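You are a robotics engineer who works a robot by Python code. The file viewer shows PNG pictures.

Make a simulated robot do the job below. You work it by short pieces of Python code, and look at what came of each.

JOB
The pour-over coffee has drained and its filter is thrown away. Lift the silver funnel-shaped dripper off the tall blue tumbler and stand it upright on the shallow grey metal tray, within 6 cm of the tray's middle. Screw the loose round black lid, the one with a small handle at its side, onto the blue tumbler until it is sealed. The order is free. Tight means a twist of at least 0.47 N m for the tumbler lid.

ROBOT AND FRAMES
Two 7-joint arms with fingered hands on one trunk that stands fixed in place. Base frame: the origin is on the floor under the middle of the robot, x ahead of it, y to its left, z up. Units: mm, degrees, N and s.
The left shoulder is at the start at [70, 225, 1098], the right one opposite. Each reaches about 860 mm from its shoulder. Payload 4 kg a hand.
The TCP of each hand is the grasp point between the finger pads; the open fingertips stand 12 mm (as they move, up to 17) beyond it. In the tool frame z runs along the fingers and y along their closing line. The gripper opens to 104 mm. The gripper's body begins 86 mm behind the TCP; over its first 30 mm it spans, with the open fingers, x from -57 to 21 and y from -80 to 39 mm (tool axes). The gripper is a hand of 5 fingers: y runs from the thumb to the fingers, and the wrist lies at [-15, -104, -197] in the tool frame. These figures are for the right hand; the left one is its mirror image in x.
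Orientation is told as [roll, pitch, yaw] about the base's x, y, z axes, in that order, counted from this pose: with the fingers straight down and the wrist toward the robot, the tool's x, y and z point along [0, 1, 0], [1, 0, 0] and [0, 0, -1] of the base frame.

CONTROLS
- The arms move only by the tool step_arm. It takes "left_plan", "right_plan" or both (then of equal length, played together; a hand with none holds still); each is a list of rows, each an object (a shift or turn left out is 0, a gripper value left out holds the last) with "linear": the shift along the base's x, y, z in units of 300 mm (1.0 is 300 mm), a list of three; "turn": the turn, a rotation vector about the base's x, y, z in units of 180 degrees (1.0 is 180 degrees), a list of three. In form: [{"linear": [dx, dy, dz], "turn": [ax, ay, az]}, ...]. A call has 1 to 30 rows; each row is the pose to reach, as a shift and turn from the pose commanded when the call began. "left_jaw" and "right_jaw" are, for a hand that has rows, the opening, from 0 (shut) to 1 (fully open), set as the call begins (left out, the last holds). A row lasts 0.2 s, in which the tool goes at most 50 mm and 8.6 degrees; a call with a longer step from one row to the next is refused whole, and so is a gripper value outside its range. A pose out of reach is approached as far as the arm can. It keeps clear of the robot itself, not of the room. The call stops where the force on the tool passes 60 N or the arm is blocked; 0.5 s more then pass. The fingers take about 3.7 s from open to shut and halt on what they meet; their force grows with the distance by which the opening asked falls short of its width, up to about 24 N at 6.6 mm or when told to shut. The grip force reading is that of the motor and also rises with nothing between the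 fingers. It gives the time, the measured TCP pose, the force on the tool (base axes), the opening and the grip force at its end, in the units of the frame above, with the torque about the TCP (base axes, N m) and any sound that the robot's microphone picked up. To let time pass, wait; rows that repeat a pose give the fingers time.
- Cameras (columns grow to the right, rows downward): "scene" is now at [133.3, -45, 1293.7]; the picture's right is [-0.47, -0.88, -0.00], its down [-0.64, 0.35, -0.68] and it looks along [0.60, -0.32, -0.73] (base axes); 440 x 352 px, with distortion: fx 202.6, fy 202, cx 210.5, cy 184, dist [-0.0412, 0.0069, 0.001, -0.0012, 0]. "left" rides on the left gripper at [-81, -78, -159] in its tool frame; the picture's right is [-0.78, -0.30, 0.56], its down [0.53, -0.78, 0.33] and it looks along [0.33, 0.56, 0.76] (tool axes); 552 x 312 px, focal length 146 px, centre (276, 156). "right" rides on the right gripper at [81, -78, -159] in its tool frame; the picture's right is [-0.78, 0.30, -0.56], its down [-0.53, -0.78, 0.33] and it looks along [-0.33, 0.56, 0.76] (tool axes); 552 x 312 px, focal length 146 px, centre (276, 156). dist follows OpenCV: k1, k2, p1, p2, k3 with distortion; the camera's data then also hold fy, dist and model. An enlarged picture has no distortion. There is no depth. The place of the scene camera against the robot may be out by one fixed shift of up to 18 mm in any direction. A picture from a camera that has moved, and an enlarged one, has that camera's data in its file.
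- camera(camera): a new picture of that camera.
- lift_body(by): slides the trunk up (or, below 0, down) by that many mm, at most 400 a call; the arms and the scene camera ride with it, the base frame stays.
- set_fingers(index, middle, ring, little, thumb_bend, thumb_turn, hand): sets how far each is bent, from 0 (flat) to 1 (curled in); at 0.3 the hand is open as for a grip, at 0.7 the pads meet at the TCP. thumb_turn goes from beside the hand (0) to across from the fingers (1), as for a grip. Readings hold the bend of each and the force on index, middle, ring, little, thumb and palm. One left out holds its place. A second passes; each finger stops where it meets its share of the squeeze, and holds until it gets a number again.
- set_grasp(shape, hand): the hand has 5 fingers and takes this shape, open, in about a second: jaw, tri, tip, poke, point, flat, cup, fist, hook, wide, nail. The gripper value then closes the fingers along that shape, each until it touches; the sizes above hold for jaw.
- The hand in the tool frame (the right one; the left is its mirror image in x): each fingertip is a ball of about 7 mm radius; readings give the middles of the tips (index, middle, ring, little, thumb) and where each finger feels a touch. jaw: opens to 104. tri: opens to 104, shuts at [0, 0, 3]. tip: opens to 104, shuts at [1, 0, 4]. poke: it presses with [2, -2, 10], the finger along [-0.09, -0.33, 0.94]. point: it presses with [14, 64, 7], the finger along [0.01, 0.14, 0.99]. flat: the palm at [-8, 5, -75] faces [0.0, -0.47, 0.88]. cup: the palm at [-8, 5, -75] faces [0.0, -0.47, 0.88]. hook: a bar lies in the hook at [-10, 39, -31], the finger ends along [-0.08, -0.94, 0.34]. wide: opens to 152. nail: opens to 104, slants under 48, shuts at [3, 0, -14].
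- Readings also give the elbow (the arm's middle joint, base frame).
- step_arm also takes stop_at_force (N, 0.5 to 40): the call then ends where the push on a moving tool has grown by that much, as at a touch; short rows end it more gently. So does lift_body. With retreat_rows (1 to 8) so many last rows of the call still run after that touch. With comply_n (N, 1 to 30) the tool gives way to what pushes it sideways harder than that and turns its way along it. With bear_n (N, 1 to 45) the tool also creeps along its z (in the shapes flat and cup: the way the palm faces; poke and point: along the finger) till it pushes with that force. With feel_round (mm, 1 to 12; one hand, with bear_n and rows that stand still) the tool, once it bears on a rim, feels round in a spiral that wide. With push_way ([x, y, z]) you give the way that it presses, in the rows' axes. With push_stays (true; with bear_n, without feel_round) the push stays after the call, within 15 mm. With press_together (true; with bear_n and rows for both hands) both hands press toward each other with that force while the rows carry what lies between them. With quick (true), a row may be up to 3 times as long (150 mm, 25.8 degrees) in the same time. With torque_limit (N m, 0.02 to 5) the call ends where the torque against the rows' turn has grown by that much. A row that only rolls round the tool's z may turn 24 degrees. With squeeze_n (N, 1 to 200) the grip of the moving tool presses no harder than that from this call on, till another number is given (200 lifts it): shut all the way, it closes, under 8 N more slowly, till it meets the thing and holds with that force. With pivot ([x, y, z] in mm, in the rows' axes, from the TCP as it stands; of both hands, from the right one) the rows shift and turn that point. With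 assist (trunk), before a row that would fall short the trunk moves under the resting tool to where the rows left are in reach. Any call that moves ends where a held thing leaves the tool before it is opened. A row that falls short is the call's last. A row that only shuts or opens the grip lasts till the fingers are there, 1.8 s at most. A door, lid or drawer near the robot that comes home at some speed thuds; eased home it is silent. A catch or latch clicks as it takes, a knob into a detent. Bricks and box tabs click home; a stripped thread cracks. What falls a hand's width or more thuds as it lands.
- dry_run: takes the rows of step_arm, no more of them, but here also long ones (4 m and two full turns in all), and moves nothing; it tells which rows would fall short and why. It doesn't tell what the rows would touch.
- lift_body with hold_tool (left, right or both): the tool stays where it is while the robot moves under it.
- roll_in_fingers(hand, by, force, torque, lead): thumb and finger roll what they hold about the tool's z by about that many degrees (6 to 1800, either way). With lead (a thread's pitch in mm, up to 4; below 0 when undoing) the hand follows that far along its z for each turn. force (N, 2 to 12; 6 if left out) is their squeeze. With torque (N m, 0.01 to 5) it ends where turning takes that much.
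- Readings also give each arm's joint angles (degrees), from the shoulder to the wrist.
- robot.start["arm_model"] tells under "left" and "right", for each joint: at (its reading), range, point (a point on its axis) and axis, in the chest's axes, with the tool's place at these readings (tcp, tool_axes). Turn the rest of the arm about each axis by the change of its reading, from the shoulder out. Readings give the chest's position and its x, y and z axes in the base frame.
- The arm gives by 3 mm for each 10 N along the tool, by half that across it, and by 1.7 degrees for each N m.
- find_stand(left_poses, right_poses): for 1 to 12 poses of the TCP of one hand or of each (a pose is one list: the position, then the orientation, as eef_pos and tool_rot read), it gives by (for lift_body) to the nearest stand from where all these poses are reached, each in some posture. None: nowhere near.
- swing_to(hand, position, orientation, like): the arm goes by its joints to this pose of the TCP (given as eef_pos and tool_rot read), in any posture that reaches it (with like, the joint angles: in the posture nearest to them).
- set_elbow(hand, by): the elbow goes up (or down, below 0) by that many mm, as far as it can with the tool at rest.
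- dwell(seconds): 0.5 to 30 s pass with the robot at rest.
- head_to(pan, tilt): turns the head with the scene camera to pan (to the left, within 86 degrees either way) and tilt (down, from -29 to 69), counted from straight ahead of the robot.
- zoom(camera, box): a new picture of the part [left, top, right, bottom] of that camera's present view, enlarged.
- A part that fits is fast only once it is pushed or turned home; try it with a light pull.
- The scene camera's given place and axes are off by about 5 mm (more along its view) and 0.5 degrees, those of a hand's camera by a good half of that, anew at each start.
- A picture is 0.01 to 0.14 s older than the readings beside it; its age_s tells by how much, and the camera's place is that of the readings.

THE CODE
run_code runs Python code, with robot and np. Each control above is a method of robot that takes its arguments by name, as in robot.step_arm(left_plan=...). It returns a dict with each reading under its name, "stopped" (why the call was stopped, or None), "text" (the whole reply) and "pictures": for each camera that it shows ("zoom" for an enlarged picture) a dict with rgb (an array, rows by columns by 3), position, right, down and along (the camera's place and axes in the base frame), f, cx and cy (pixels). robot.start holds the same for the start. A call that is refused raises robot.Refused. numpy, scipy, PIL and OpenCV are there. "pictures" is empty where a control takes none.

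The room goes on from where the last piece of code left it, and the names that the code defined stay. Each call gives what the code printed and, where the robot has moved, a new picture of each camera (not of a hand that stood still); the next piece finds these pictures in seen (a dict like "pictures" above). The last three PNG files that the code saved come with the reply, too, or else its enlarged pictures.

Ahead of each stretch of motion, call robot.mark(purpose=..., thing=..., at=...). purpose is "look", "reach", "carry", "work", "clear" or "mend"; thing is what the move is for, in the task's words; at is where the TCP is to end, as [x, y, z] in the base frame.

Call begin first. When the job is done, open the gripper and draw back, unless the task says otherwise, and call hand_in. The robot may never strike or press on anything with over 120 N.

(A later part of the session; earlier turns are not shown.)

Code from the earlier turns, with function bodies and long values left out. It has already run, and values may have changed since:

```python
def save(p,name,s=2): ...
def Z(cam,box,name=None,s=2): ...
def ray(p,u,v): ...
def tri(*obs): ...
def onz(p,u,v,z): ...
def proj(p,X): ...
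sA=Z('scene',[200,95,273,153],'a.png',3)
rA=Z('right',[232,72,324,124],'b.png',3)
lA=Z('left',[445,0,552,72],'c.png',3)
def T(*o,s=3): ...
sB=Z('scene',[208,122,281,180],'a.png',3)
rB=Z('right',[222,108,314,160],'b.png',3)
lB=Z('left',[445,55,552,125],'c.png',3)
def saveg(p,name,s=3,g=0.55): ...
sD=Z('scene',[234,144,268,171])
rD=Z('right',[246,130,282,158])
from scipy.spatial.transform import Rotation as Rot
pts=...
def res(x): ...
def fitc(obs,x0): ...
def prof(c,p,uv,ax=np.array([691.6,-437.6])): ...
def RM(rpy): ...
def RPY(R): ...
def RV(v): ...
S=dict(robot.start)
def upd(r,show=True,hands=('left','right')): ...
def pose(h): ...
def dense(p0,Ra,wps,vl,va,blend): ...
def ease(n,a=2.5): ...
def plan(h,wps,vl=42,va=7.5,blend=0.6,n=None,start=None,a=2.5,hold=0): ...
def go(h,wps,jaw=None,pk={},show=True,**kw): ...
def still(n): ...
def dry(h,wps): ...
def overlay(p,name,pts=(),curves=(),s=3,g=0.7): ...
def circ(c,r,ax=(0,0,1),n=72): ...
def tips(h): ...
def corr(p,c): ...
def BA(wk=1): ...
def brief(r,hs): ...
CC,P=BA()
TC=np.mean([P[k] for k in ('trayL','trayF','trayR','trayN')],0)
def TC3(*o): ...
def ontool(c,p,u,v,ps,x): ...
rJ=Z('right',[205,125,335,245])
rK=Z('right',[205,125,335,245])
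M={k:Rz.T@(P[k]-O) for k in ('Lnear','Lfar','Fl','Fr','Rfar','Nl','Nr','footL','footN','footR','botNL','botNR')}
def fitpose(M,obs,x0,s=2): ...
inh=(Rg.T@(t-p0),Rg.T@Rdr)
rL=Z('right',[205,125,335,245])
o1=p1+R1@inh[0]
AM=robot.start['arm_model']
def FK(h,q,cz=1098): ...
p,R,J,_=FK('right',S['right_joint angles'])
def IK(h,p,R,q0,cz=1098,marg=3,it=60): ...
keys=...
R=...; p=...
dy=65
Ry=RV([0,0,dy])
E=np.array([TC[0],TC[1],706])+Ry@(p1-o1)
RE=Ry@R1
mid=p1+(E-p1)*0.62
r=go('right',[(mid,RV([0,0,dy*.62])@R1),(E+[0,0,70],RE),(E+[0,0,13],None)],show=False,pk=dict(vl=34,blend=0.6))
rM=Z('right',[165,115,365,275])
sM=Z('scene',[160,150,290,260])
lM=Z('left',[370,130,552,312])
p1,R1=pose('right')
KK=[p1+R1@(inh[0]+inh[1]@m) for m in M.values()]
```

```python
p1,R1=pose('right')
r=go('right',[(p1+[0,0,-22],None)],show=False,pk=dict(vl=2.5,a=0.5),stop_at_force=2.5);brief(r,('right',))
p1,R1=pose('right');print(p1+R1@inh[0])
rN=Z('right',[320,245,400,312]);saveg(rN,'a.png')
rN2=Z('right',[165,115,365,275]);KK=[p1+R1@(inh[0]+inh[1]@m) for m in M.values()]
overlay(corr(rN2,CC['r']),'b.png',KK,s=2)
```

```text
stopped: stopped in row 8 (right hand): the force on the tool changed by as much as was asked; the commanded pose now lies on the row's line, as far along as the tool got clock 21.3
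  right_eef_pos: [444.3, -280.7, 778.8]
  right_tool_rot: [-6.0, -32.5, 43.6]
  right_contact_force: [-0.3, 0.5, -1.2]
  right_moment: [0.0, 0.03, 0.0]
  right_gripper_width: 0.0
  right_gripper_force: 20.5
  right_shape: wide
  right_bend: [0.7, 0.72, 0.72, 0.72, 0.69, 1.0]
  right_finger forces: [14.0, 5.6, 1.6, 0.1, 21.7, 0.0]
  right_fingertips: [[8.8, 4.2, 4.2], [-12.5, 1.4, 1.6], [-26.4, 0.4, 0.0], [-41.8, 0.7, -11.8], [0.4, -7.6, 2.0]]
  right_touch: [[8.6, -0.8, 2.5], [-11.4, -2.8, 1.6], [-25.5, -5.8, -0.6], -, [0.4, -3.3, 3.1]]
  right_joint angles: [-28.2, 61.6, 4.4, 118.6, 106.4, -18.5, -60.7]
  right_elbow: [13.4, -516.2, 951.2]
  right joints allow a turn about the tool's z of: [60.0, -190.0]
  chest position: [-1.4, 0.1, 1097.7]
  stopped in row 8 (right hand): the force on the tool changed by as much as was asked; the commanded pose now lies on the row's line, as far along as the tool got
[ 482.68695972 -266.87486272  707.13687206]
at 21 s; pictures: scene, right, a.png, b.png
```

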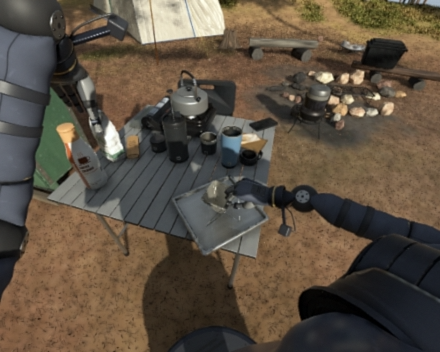

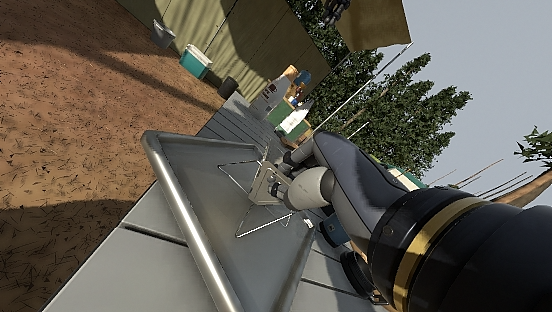

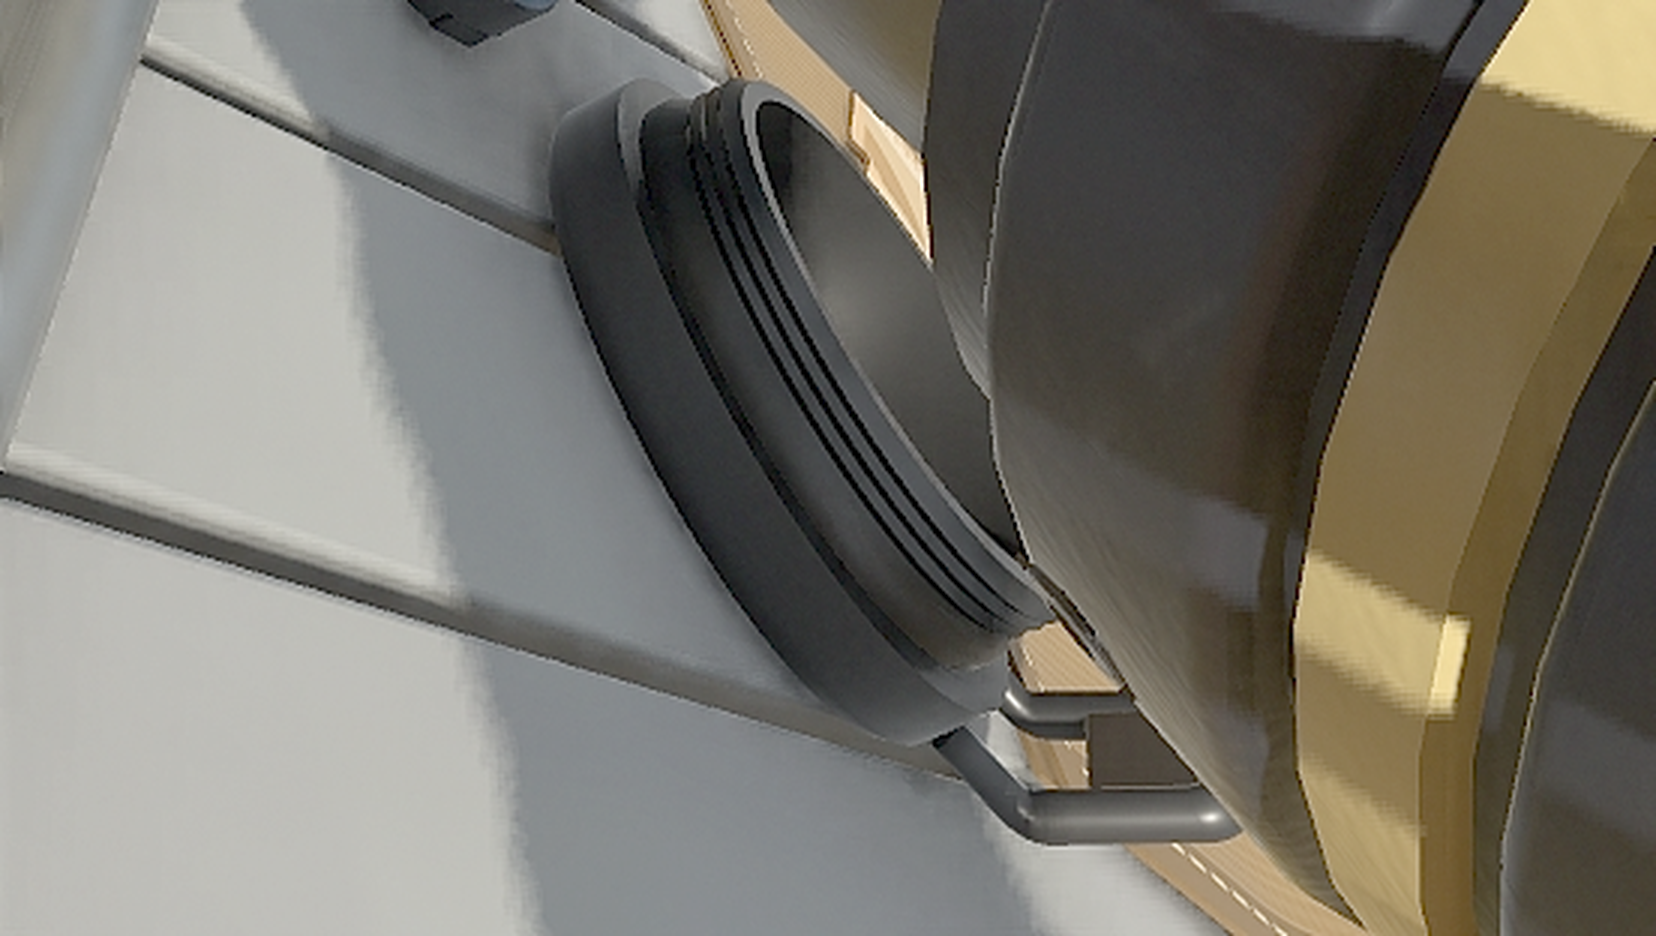

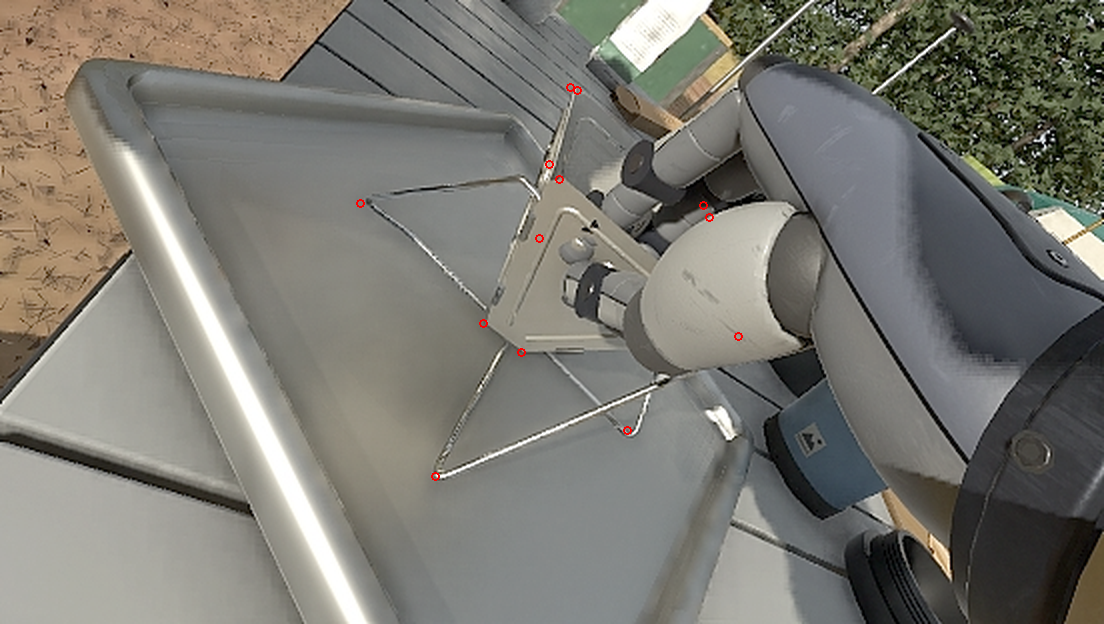

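```python
pts['h1'].append(('r',rN,1035,817));pts['h2'].append(('r',rN,1222,815));pts['h4'].append(('r',rN,1035,718))
# label corners in rJ,rK (2x pictures) and rN2
for n,uv in {'lTL':(282,512),'lTR':(309,522),'lBR':(296,540),'lBL':(266,523)}.items(): pts[n].append(('r',rJ,uv[0]*1.5,uv[1]*1.5))
pts['pouch'].append(('r',rL,229*1.5,333*1.5));pts['pouch'].append(('r',rK,345*1.5,231*1.5))
CC,P=BA();print({k:P[k].tolist() for k in ('tabC','h1','h2','h3','h4','pouch','stitch','footL','footN')})
print('plug inner',fitc([('s',sD,[(299,385),(330,305),(420,250),(540,233),(700,262),(820,345),(868,435),(830,530),(720,583),(620,592),(480,570),(360,500)]),('r',rD,[(632,340),(660,235),(770,171),(900,205),(1010,315),(1060,460),(1020,570),(900,622),(760,575),(665,460)]),('r',rN,[(770,100),(756,125),(785,220),(860,370),(950,490),(1010,548),(830,140),(900,225)])],[670,-520,740,30]))
print('plug outer top',fitc([('s',sD,[(268,370),(540,214),(720,245),(840,325),(320,280)]),('r',rD,[(607,340),(770,150),(900,178),(1030,305),(1081,460),(900,648),(750,600)]),('r',rN,[(760,80),(742,110),(775,230),(850,375),(950,510),(1040,595)])],[670,-520,740,30]))
print('flange top',fitc([('s',sD,[(190,490),(250,628),(400,735),(600,780),(800,735),(900,660),(937,570),(220,410)]),('r',rD,[(490,370),(520,510),(600,635),(720,720),(850,750),(540,225),(640,160)]),('r',rN,[(640,79),(617,125),(640,225),(700,360),(800,530),(900,655),(985,712)])],[670,-520,720,40]))
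print('flange bottom',fitc([('s',sD,[(172,600),(220,715),(360,825),(590,878),(780,835),(880,750)]),('r',rD,[(441,430),(470,545),(560,670),(680,762),(780,790)]),('l',lB,[(1100,625),(1320,657),(1500,630),(1640,583)]),('r',rN,[(550,175),(570,280),(630,420),(720,570),(820,695),(900,744)])],[670,-520,700,40]))
print('tumbler rim inner',fitc([('s',sA,[(394,670),(430,727),(500,760),(620,764),(700,740),(752,680),(420,612)]),('r',rA,[(415,570),(440,497),(500,472),(470,715),(560,795),(660,825),(735,790),(760,700)]),('l',lB,[(737,50),(800,140),(950,200),(1100,214),(1400,180),(1600,100)]),('r',rL,np.array([(269,410),(282,360),(330,339),(400,370),(446,460),(425,518),(380,531),(310,495)])*1.5)],[690,-440,860,37]))
print('tumbler rim outer',fitc([('s',sA,[(376,670),(410,600),(460,572),(768,670),(740,618)]),('r',rA,[(430,488),(495,461),(772,710),(750,785)]),('l',lA,[(720,780),(800,628),(900,557),(1030,487)]),('r',rL,np.array([(272,360),(330,331),(405,362),(454,460),(435,520)])*1.5)],[690,-440,860,42]))
print('tumbler base top',fitc([('s',sB,[(246,735),(290,790),(380,814),(470,795),(514,735)]),('r',rB,[(325,330),(340,400),(400,465),(480,495),(530,485)]),('l',lB,[(377,690),(430,775),(530,815),(650,825),(780,803),(870,762)])],[690,-440,710,35]))
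```

```text
{'s': array([-0.7 , -6.92, -6.43, -0.64,  0.18, -0.07]), 'r': array([-2.51,  0.06, -2.98, -0.03, -0.26, -0.12]), 'l': array([ 2.97,  0.52, -7.4 , -0.26,  0.35, -0.36])} 0.8722593338332277 4.276154254232065
{'tabC': [283.8, -284.0, 703.4], 'h1': [636.6, -572.2, 713.4], 'h2': [639.3, -581.3, 736.0], 'h3': [658.9, -584.6, 738.3], 'h4': [662.3, -578.6, 712.9], 'pouch': [852.3, -485.2, 703.3], 'stitch': [684.4, -602.4, 706.8], 'footL': [729.1, -370.0, 869.7], 'footN': [617.6, -387.6, 870.0]}
plug inner (array([ 663.6, -525.1,  735.1,   32. ]), np.float64(0.72))
plug outer top (array([ 664. , -525.4,  734.3,   35.8]), np.float64(0.78))
flange top (array([ 664.6, -525.8,  716.2,   43. ]), np.float64(0.9))
flange bottom (array([ 665.4, -526.3,  700.8,   42.4]), np.float64(0.83))
tumbler rim inner (array([ 681.1, -434.4,  870.7,   38.4]), np.float64(0.73))
tumbler rim outer (array([ 681.2, -434.4,  871. ,   41.8]), np.float64(0.42))
tumbler base top (array([ 681. , -434.7,  717.4,   32.7]), np.float64(0.25))
at 21 s; pictures: none, as the robot has not moved
```

```python
def spheres(h,op=104):
    y=op/2+7;L=[]
    for x,dz in((6,0),(-11,0),(-28,-4),(-45,-20)):
        L+=[(x,y,3+dz,8),(x,y-1,-13+dz,10),(x,(y+36)/2,-38+dz/2,11),(x,28,-75,14),(x*0.9,0,-95,16)]
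    L+=[(0,-y,2,8),(0,-y+7,-23,12),(0,-(y+22)/2,-52,13),(0,-30,-75,22),(-15,-40,-115,38),(-15,-62,-142,38),(-15,-104,-197,45),(84,-84,-169,28),(45,-84,-169,12),(8,-20,-105,18),(-40,-20,-105,18)]
    L=np.array(L,float)
    if h=='left':L[:,0]*=-1
    return L
def dcyl(X,c,r,z0,z1):
    dr=np.hypot(X[:,0]-c[0],X[:,1]-c[1])-r;dz=np.maximum(z0-X[:,2],X[:,2]-z1)
    return np.where((dr>0)&(dz>0),np.hypot(dr,dz),np.maximum(dr,dz))
OB={'tum':((681.2,-434.5),42,700,871),'drip':((483,-267),68,700,799),'driplegs':((483,-267),83,700,740),'cup':((808,-397),38,700,780),'press':((830,-258),50,700,1020),'table':((700,-300),900,600,702),'cream':((845,110),60,700,990)}
def rowposes(h,rows,start=None):
    p0,Ra=start or pose(h);return [(p0+300*np.array(w['linear']),RV(180*np.array(w['turn']))@Ra) for w in rows]
def clear(h,rows,op=104,start=None):
    L=spheres(h,op);out={k:[] for k in OB}
    for p,R in rowposes(h,rows,start):
        X=p+L[:,:3]@R.T
        for k,v in OB.items():out[k].append(int((dcyl(X,*v)-L[:,3]).min()))
    for k,v in out.items():
        if min(v)<50:print(k,v)
p1,R1=pose('right');up=np.array([-np.sin(np.radians(24))*np.cos(np.radians(33.5)),-np.sin(np.radians(24))*np.sin(np.radians(33.5)),np.cos(np.radians(24))])
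LC=np.array([664.3,-525.5]);GL=np.array([664.3,-522.5,730.3])
w1=[(p1+up*55,None)]
st=(p1+up*55,R1)
w2=[([500,-420,885],[0,-12,18]),([640,-526,880],[0,0,0]),(GL+[0,0,90],None),(GL+[0,0,42],None)]
clear('right',plan('right',w2,start=st),start=st)
robot.mark(purpose='clear',thing='dripper',at=(p1+up*55).round().tolist())
r=upd(robot.step_arm(right_plan=still(1),right_jaw=0.2),False)
r=go('right',w1,show=False,pk=dict(vl=25));brief(r,('right',))
sO=Z('scene',[160,150,290,260],'a.png',2)
```

```text
tum [183, 163, 132, 104, 83, 58, 32, 11, 11, 29, 33, 27, 26, 26]
drip [35, 41, 57, 75, 97, 124, 142, 163, 188, 206, 207, 188, 170, 164]
stopped: None clock 24.1
  right_eef_pos: [426.6, -294.3, 829.4]
  right_tool_rot: [-5.9, -32.6, 43.6]
  right_contact_force: [-0.7, 0.3, 0.3]
  right_moment: [0.01, -0.02, 0.0]
  right_gripper_width: 29.8
  right_gripper_force: 0.2
  right_shape: wide
  right_bend: [0.58, 0.58, 0.59, 0.58, 0.59, 1.0]
  right_finger forces: [0.0, 0.0, 0.0, 0.0, 0.0, 0.0]
  right_fingertips: [[6.1, 22.3, 3.9], [-11.3, 21.4, 3.6], [-28.8, 21.7, 0.4], [-43.7, 25.3, -12.2], [0.2, -22.8, 3.3]]
  right_joint angles: [-41.7, 63.2, 22.8, 125.2, 107.1, -21.9, -55.1]
  right_elbow: [-10.4, -522.9, 980.3]
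  right joints allow a turn about the tool's z of: [0.0, -190.0]
  chest position: [-1.5, -0.0, 1097.8]
at 24 s; pictures: scene, right, a.png
```

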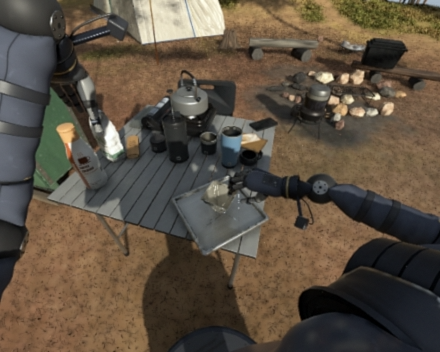

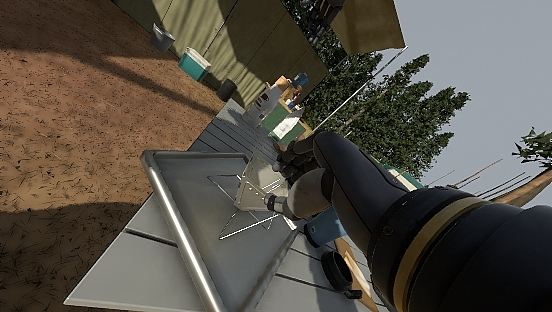

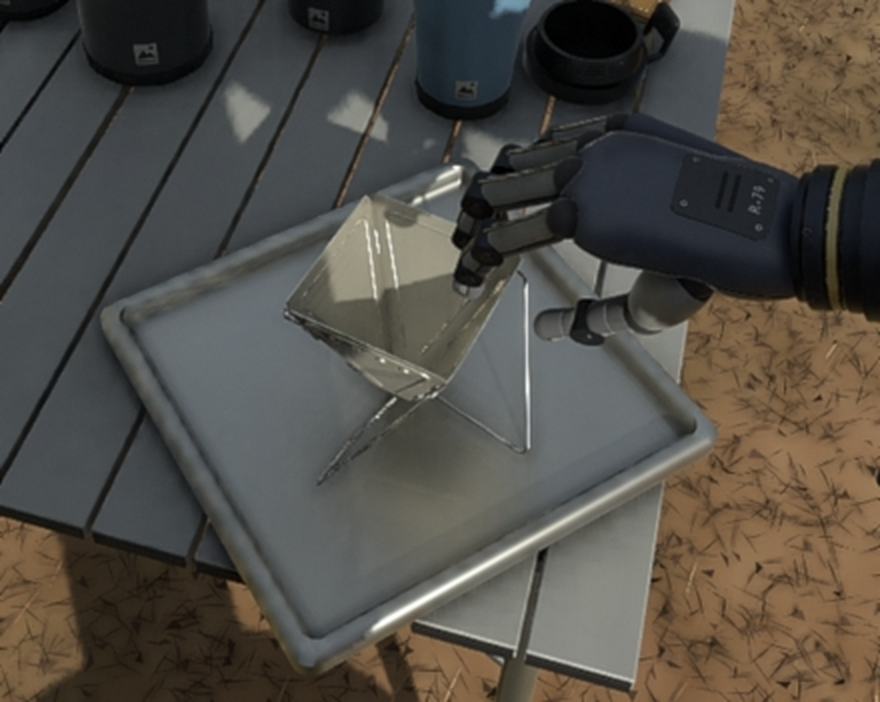

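```python
w2=[([510,-470,865],[0,-10,14]),([640,-538,850],[0,0,0]),(GL+[0,-2,75],None),(GL+[0,0,36],None)]
clear('right',plan('right',w2))
robot.mark(purpose='reach',thing='black lid',at=GL.round().tolist())
r=go('right',w2,jaw=0.65,show=False);brief(r,('right',))
def lidcurves(c,ax):
    c=np.array(c,float);ax=np.array(ax,float) # c: centre of closed top face, ax: toward plug
    return [circ(c,42.5,ax),circ(c+15*ax,42.7,ax),circ(c+33.5*ax,36,ax),circ(c+33.5*ax,32,ax)]
rP=Z('right',[205,125,335,245]);sP=Z('scene',[215,115,288,173]);tpP=tips('right')
overlay(corr(rP,CC['r']),'a.png',list(tpP)+[P[k] for k in('h1','h2','h3','h4')],lidcurves([664.3,-525.5,701.5],[0,0,1]))
overlay(corr(sP,CC['s']),'b.png',list(tpP),lidcurves([664.3,-525.5,701.5],[0,0,1]))
```

```text
tum [181, 157, 124, 95, 76, 61, 37, 23, 30, 38, 29, 27, 26]
drip [36, 44, 57, 69, 102, 139, 163, 181, 201, 210, 185, 166, 159]
stopped: None clock 27.9
  right_eef_pos: [663.5, -523.1, 764.2]
  right_tool_rot: [-0.2, -0.2, -0.1]
  right_contact_force: [-0.7, -0.3, 0.6]
  right_moment: [-0.01, 0.01, 0.02]
  right_gripper_width: 94.5
  right_gripper_force: 0.2
  right_shape: wide
  right_bend: [0.32, 0.32, 0.32, 0.33, 0.35, 0.98]
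  right_finger forces: [0.0, 0.1, 0.1, 0.0, 0.0, 0.0]
  right_fingertips: [[6.8, 55.7, 4.3], [-11.0, 56.0, 4.3], [-28.0, 55.7, 0.4], [-42.6, 54.0, -18.0], [-0.2, -57.4, 1.5]]
  right_joint angles: [48.0, 44.6, -23.1, 50.5, 55.6, -58.6, -15.5]
  right_elbow: [261.1, -449.1, 949.1]
  right joints allow a turn about the tool's z of: [90.0, -20.0]
  chest position: [0.7, 0.5, 1097.5]
at 28 s; pictures: scene, right, a.png, b.png
```

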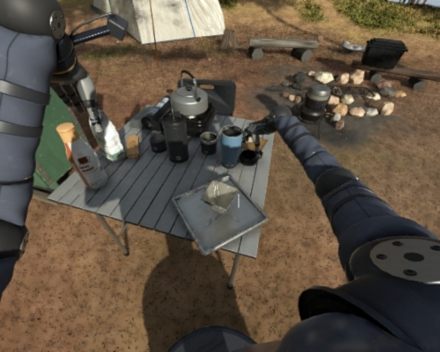

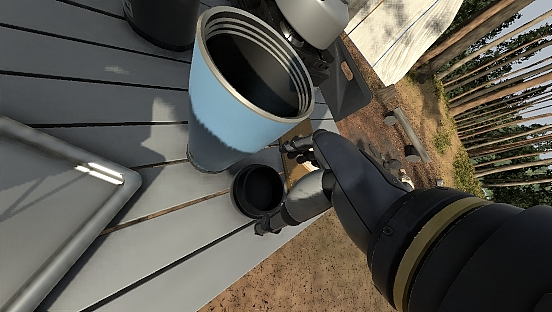

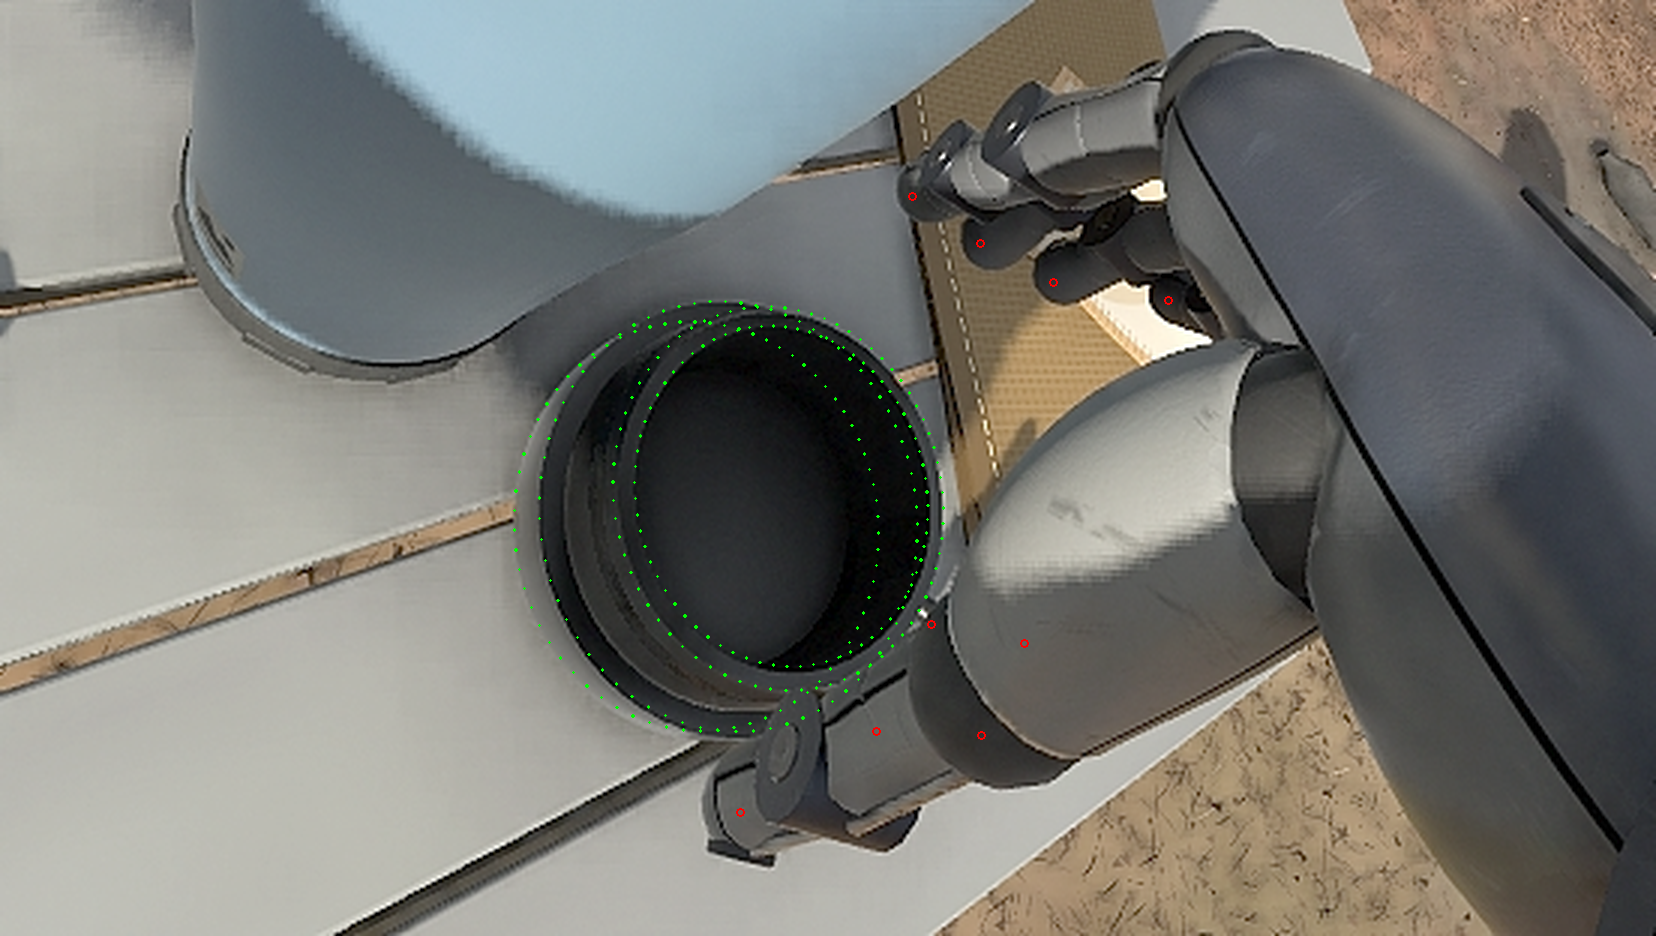

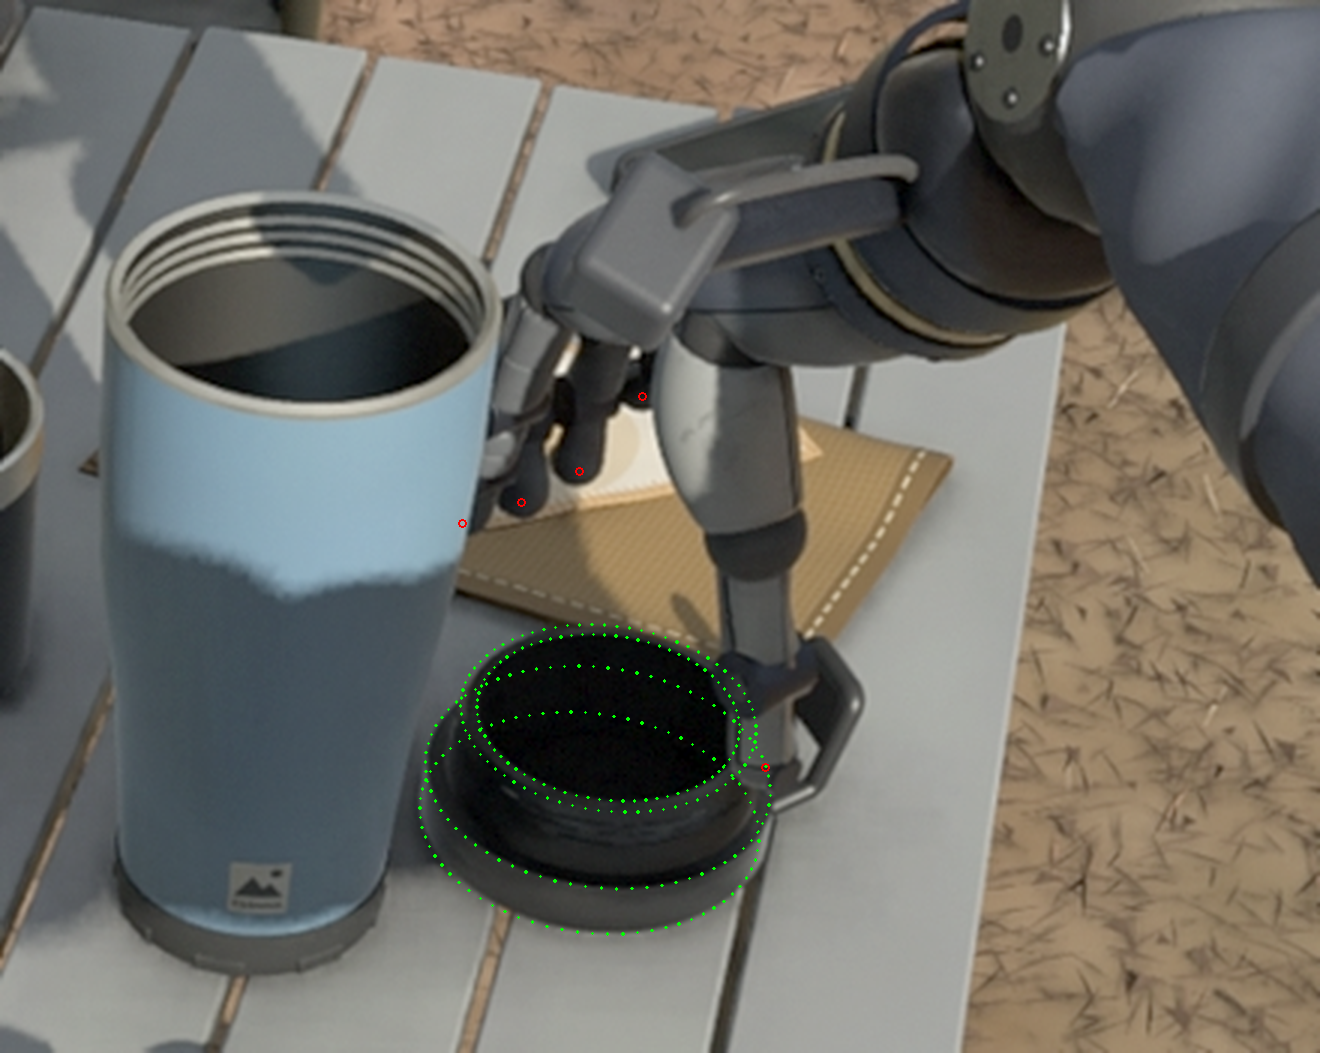

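```python
rQ=Z('right',[170,0,340,130]);overlay(corr(rQ,CC['r']),'c.png',[],[circ([681.2,-434.5,870.5],41.8),circ([681.2,-434.5,870.5],38.4)],s=2)
GL=np.array([664.2,-523,729.6])
r=go('right',[(GL,[0,0,0])],show=False,pk=dict(vl=14),jaw=0.6);brief(r,('right',))
if abs(S['right_contact_force'][2])<3:
    r=upd(robot.step_arm(right_plan=still(2),right_jaw=0.36,squeeze_n=16),False);brief(r,('right',))
rP=Z('right',[205,125,335,245]);sP=Z('scene',[215,125,288,183]);tpP=tips('right')
overlay(corr(rP,CC['r']),'a.png',list(tpP),lidcurves([664.3,-525.5,701.5],[0,0,1]),s=2)
overlay(corr(sP,CC['s']),'b.png',list(tpP),lidcurves([664.3,-525.5,701.5],[0,0,1]),s=2)
```

```text
stopped: None clock 29.4
  right_eef_pos: [663.7, -521.1, 731.6]
  right_tool_rot: [0.0, 0.3, -0.2]
  right_contact_force: [-0.1, 0.5, -0.6]
  right_moment: [-0.01, -0.03, -0.04]
  right_gripper_width: 93.4
  right_gripper_force: 0.0
  right_shape: wide
  right_bend: [0.35, 0.35, 0.34, 0.35, 0.34, 0.98]
  right_finger forces: [0.1, 0.0, 0.0, 0.1, 0.0, 0.0]
  right_fingertips: [[5.8, 51.7, 4.5], [-10.8, 53.2, 3.5], [-27.4, 53.7, 1.2], [-43.0, 53.6, -17.3], [0.4, -56.2, 3.5]]
  right_joint angles: [47.0, 42.4, -23.1, 46.2, 55.9, -55.1, -18.0]
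  right_elbow: [263.4, -443.4, 938.7]
  right joints allow a turn about the tool's z of: [90.0, -20.0]
  chest position: [-1.4, 0.4, 1097.6]
stopped: None clock 30.9
  right_eef_pos: [663.8, -520.6, 731.6]
  right_tool_rot: [0.0, 0.3, -0.2]
  right_contact_force: [0.7, -1.1, 0.0]
  right_mean force: [-0.16, -0.19, 0.41]
  right_moment: [0.06, -0.01, 0.0]
  right_gripper_width: 62.6
  right_gripper_force: 16.0
  right_shape: wide
  right_bend: [0.45, 0.45, 0.49, 0.5, 0.47, 0.99]
  right_finger forces: [7.9, 5.2, 1.7, 0.0, 14.6, 0.1]
  right_fingertips: [[5.2, 38.2, 4.3], [-11.2, 40.4, 3.7], [-28.5, 34.1, 0.8], [-41.5, 35.7, -12.1], [0.9, -38.3, 3.3]]
  right_touch: [[4.4, 34.8, 4.6], [-10.6, 34.5, 4.0], [-23.9, 32.2, 0.0], -, [-0.1, -33.2, 3.1]]
  right_joint angles: [47.1, 42.4, -23.1, 46.0, 55.9, -55.0, -18.2]
  right_elbow: [263.4, -443.4, 938.7]
  right joints allow a turn about the tool's z of: [90.0, -20.0]
  chest position: [-0.7, 0.3, 1095.7]
at 31 s; pictures: scene, right, c.png, a.png, b.png
```

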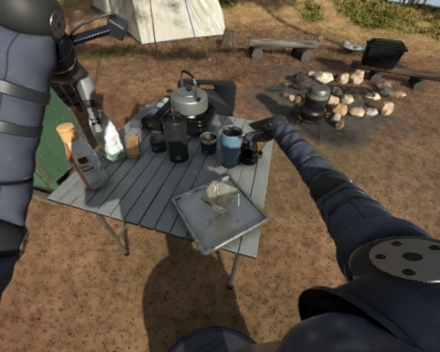

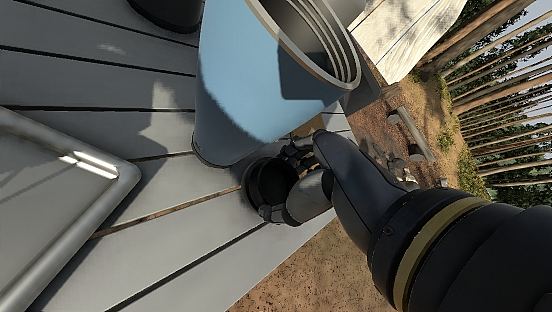

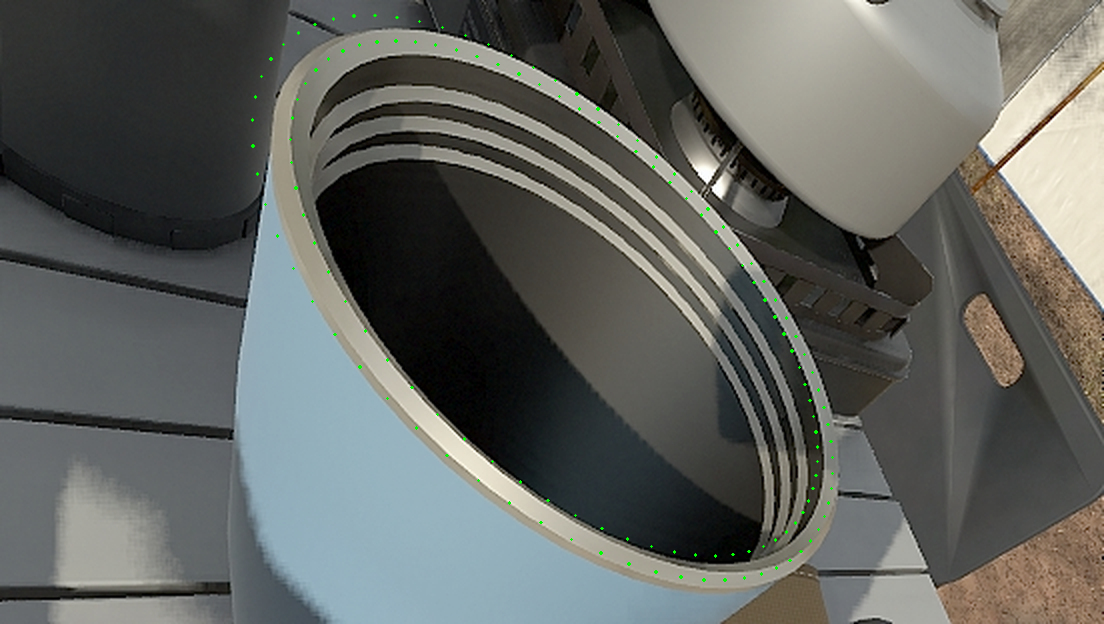

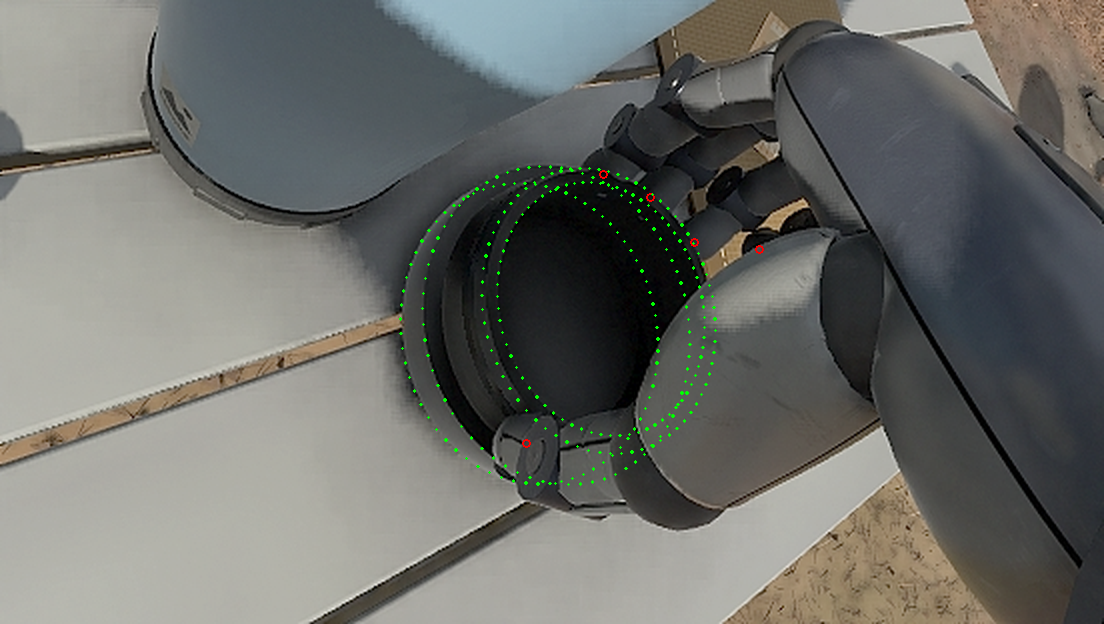

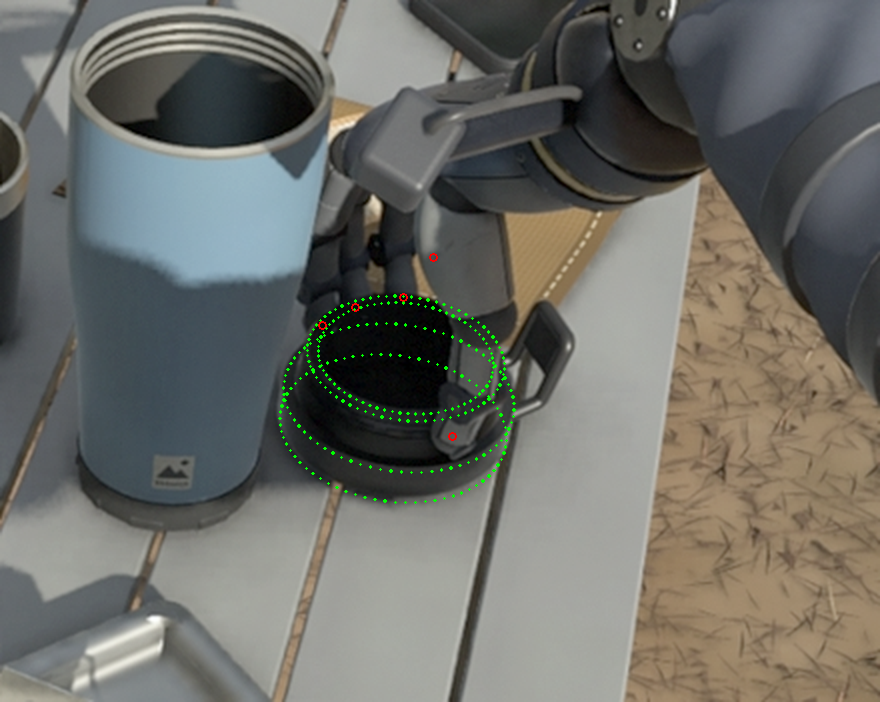

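```python
RhR=RV([0,-15,0])@RM([90,0,0]);RhL=RV([0,10,0])@RM([-90,0,0]);HR=np.array([500,-110,1000.])
lidR=np.array([-4.5,0.5,30.1])
robot.mark(purpose='carry',thing='black lid',at=HR.tolist())
p0,Rr=pose('right')
r=go('right',[(p0+[-3,-5,50],None)],show=False,pk=dict(vl=22));brief(r,('right',))
p1,R1=pose('right')
rP=Z('right',[205,125,335,245]);sP=Z('scene',[215,115,288,173])
overlay(corr(rP,CC['r']),'a.png',[],lidcurves(p1+R1@lidR,-R1[:,2]),s=2)
overlay(corr(sP,CC['s']),'b.png',[],lidcurves(p1+R1@lidR,-R1[:,2]),s=2)
top=HR+RhR@lidR
wR=[([630,-525,900],[0,0,0]),([540,-400,980],RV([35,0,0])@RM([0,0,0])),(HR+[0,-40,0],RV([-6,0,0])@RhR),(HR,RhR)]
wL=[(top+[15,100,10],RV([12,0,0])@RhL),(top-RhL@[4,0,42],RhL)]
rowsR=plan('right',wR,vl=42,va=7);n=len(rowsR);rowsL=plan('left',wL,n=n);print(n)
clear('right',rowsR,op=66);clear('left',rowsL)
def gap(rowsR,rowsL,opR=66,opL=104):
    A=spheres('right',opR);B=spheres('left',opL);o=[]
    for (p,R),(q,Q) in zip(rowposes('right',rowsR),rowposes('left',rowsL)):
        X=p+A[:,:3]@R.T;Y=q+B[:,:3]@Q.T;o.append(int((np.linalg.norm(X[:,None]-Y[None],axis=2)-A[:,3:4]-B[None,:,3]).min()))
    return o
print(gap(rowsR,rowsL));print([int(dcyl((p+R@[-4,0,15])[None],*OB['tum'])[0]-45) for p,R in rowposes('right',rowsR)])
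print(robot.dry_run(right_plan=rowsR,left_plan=rowsL)['text'])
```

```text
stopped: None clock 32.4
  right_eef_pos: [661.0, -527.3, 781.4]
  right_tool_rot: [0.0, 0.3, -0.2]
  right_contact_force: [0.4, -0.7, -0.9]
  right_moment: [-0.01, -0.02, -0.03]
  right_gripper_width: 62.5
  right_gripper_force: 15.9
  right_shape: wide
  right_bend: [0.46, 0.45, 0.49, 0.5, 0.47, 1.0]
  right_finger forces: [7.5, 5.5, 2.0, 0.0, 14.8, 0.0]
  right_fingertips: [[5.2, 38.2, 4.3], [-11.2, 40.4, 3.7], [-28.5, 34.1, 0.8], [-41.5, 35.7, -12.1], [-0.2, -37.9, 2.8]]
  right_touch: [[4.3, 34.7, 3.5], [-10.1, 35.1, 3.9], [-23.8, 32.5, 1.0], -, [-0.8, -33.5, 3.4]]
  right_joint angles: [48.7, 45.6, -22.5, 51.9, 55.6, -61.2, -15.0]
  right_elbow: [261.3, -453.7, 955.5]
  right joints allow a turn about the tool's z of: [100.0, -30.0]
  chest position: [-0.6, 0.1, 1095.7]
19
tum [30, 33, 33, 33, 38, 49, 63, 78, 94, 106, 113, 128, 144, 159, 175, 197, 221, 230, 232]
[397, 391, 385, 383, 385, 392, 402, 407, 391, 362, 331, 299, 267, 236, 202, 159, 105, 66, 53]
[12, 13, 15, 16, 16, 22, 38, 60, 84, 105, 124, 147, 173, 201, 231, 261, 292, 312, 319]
every row is in reach
left fingertips at the last pose, as now bent (base frame): [[560.0, -42.0, 996.0], [558.0, -43.0, 979.0], [556.0, -39.0, 962.0], [550.0, -20.0, 948.0], [444.0, -40.0, 1010.0]]
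right fingertips at the last pose, as now bent (base frame): [[536.0, -105.0, 1016.0], [541.0, -105.0, 1000.0], [541.0, -109.0, 982.0], [546.0, -121.0, 969.0], [463.0, -106.0, 990.0]]
at 32 s; pictures: scene, right, a.png, b.png
```

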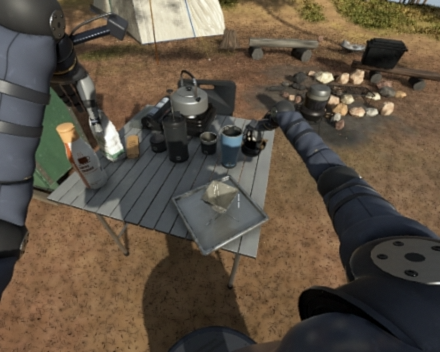

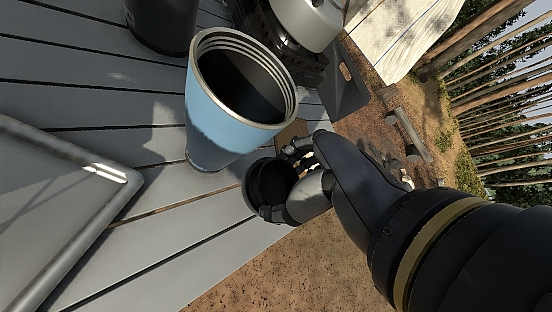

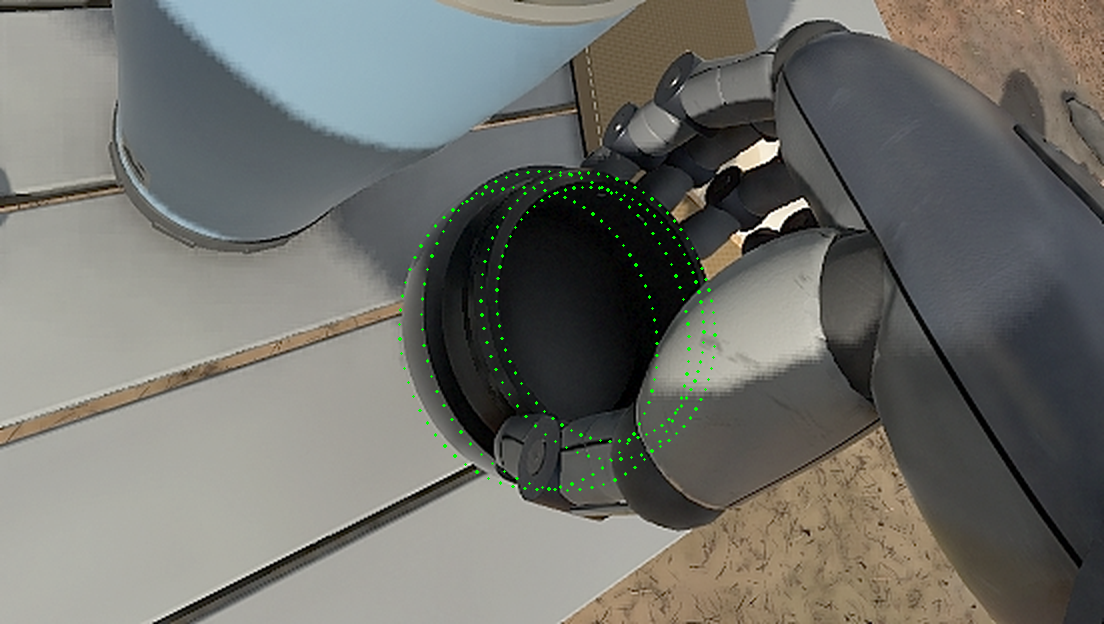

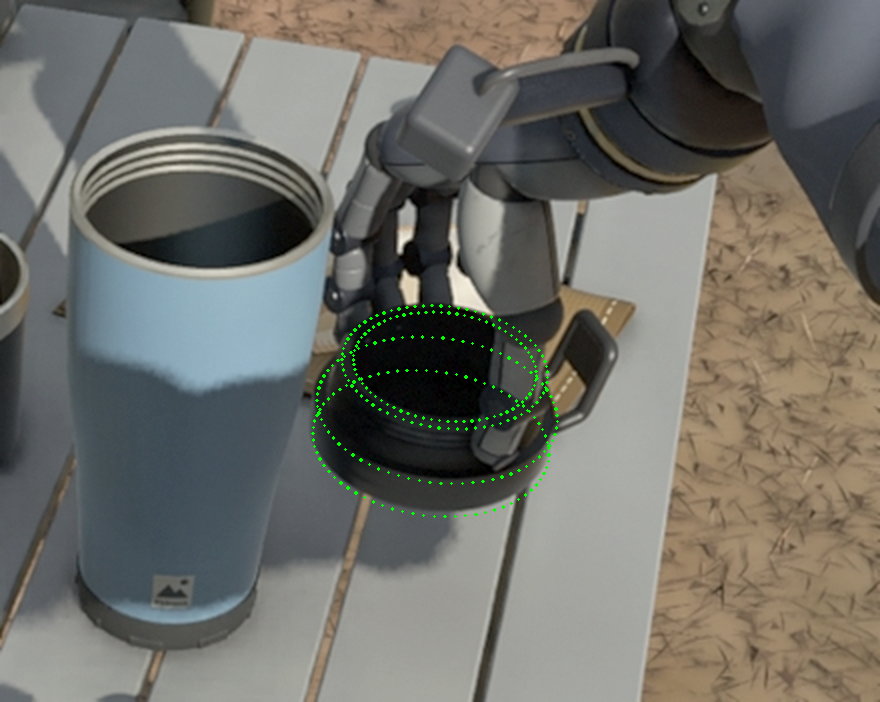

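```python
wR[0]=([622,-534,900],[0,0,0])
rowsR=plan('right',wR,vl=42,va=7);n=len(rowsR);rowsL=plan('left',wL,n=n)
assert 'every row' in robot.dry_run(right_plan=rowsR,left_plan=rowsL)['text']
robot.mark(purpose='carry',thing='black lid',at=HR.tolist())
r=upd(robot.step_arm(right_plan=rowsR,left_plan=rowsL),False);brief(r,('right','left'))
def boxat(cam,X,rad):
    p=robot.camera(camera=cam)['pictures'][cam];u,v=proj(p,X)[0];H,W=p['rgb'].shape[:2]
    uv=proj(p,np.r_[circ(X,rad,(0,0,1),12),circ(X,rad,(0,1,0),12),circ(X,rad,(1,0,0.01),12)]);a=uv.min(0);b=uv.max(0)
    return [int(max(0,a[0])),int(max(0,a[1])),int(min(W,b[0])),int(min(H,b[1]))]
def Zat(cam,X,rad): return Z(cam,boxat(cam,X,rad))
p1,R1=pose('right');c=p1+R1@lidR
V={k:Zat(k,c,80) for k in('scene','right','left')}
for (k,p),nm in zip(V.items(),'abc'): overlay(corr(p,CC[k[0]]),nm+'.png',list(tips('right'))+list(tips('left')),lidcurves(c,-R1[:,2]),g=0.55)
```

```text
stopped: None clock 36.7
  left_eef_pos: [502.6, -38.8, 999.7]
  left_tool_rot: [-89.8, 10.3, -0.2]
  left_contact_force: [0.0, 0.1, -0.4]
  left_moment: [0.01, -0.01, -0.05]
  left_gripper_width: 103.8
  left_gripper_force: 0.1
  left_shape: jaw
  left_bend: [0.3, 0.3, 0.3, 0.3, 0.3, 0.97]
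  left_finger forces: [0.0, 0.0, 0.2, 0.0, 0.0, 0.0]
  left_fingertips: [[-5.7, 58.6, 3.5], [11.2, 59.2, 3.6], [28.1, 60.4, -0.5], [43.2, 57.1, -18.7], [0.0, -59.0, 2.3]]
  left_joint angles: [20.9, 13.4, -22.4, 121.7, 48.6, -51.9, 82.9]
  left_elbow: [201.3, 296.9, 803.0]
  right_eef_pos: [499.9, -109.4, 1000.2]
  right_tool_rot: [90.2, -15.3, -0.1]
  right_contact_force: [-0.2, 0.0, -0.9]
  right_moment: [-0.02, 0.01, 0.01]
  right_gripper_width: 61.6
  right_gripper_force: 16.1
  right_shape: wide
  right_bend: [0.46, 0.45, 0.49, 0.5, 0.47, 0.99]
  right_finger forces: [7.6, 5.3, 1.5, 0.1, 14.6, 0.1]
  right_fingertips: [[5.2, 38.2, 4.3], [-11.2, 40.4, 3.7], [-28.5, 34.1, 0.8], [-43.8, 36.3, -12.5], [1.3, -38.0, 3.5]]
  right_touch: [[3.6, 34.3, 4.1], [-10.0, 35.6, 3.5], [-23.5, 32.1, -0.3], -, [-0.4, -32.8, 4.4]]
  right_joint angles: [9.4, 18.2, 3.0, 116.7, 91.9, -50.2, 26.8]
  right_elbow: [137.8, -326.8, 795.4]
  left joints allow a turn about the tool's z of: [30.0, -110.0]
  right joints allow a turn about the tool's z of: [180.0, -180.0]
  chest position: [1.9, -0.9, 1098.0]
at 37 s; pictures: scene, right, left, a.png, b.png, c.png
```

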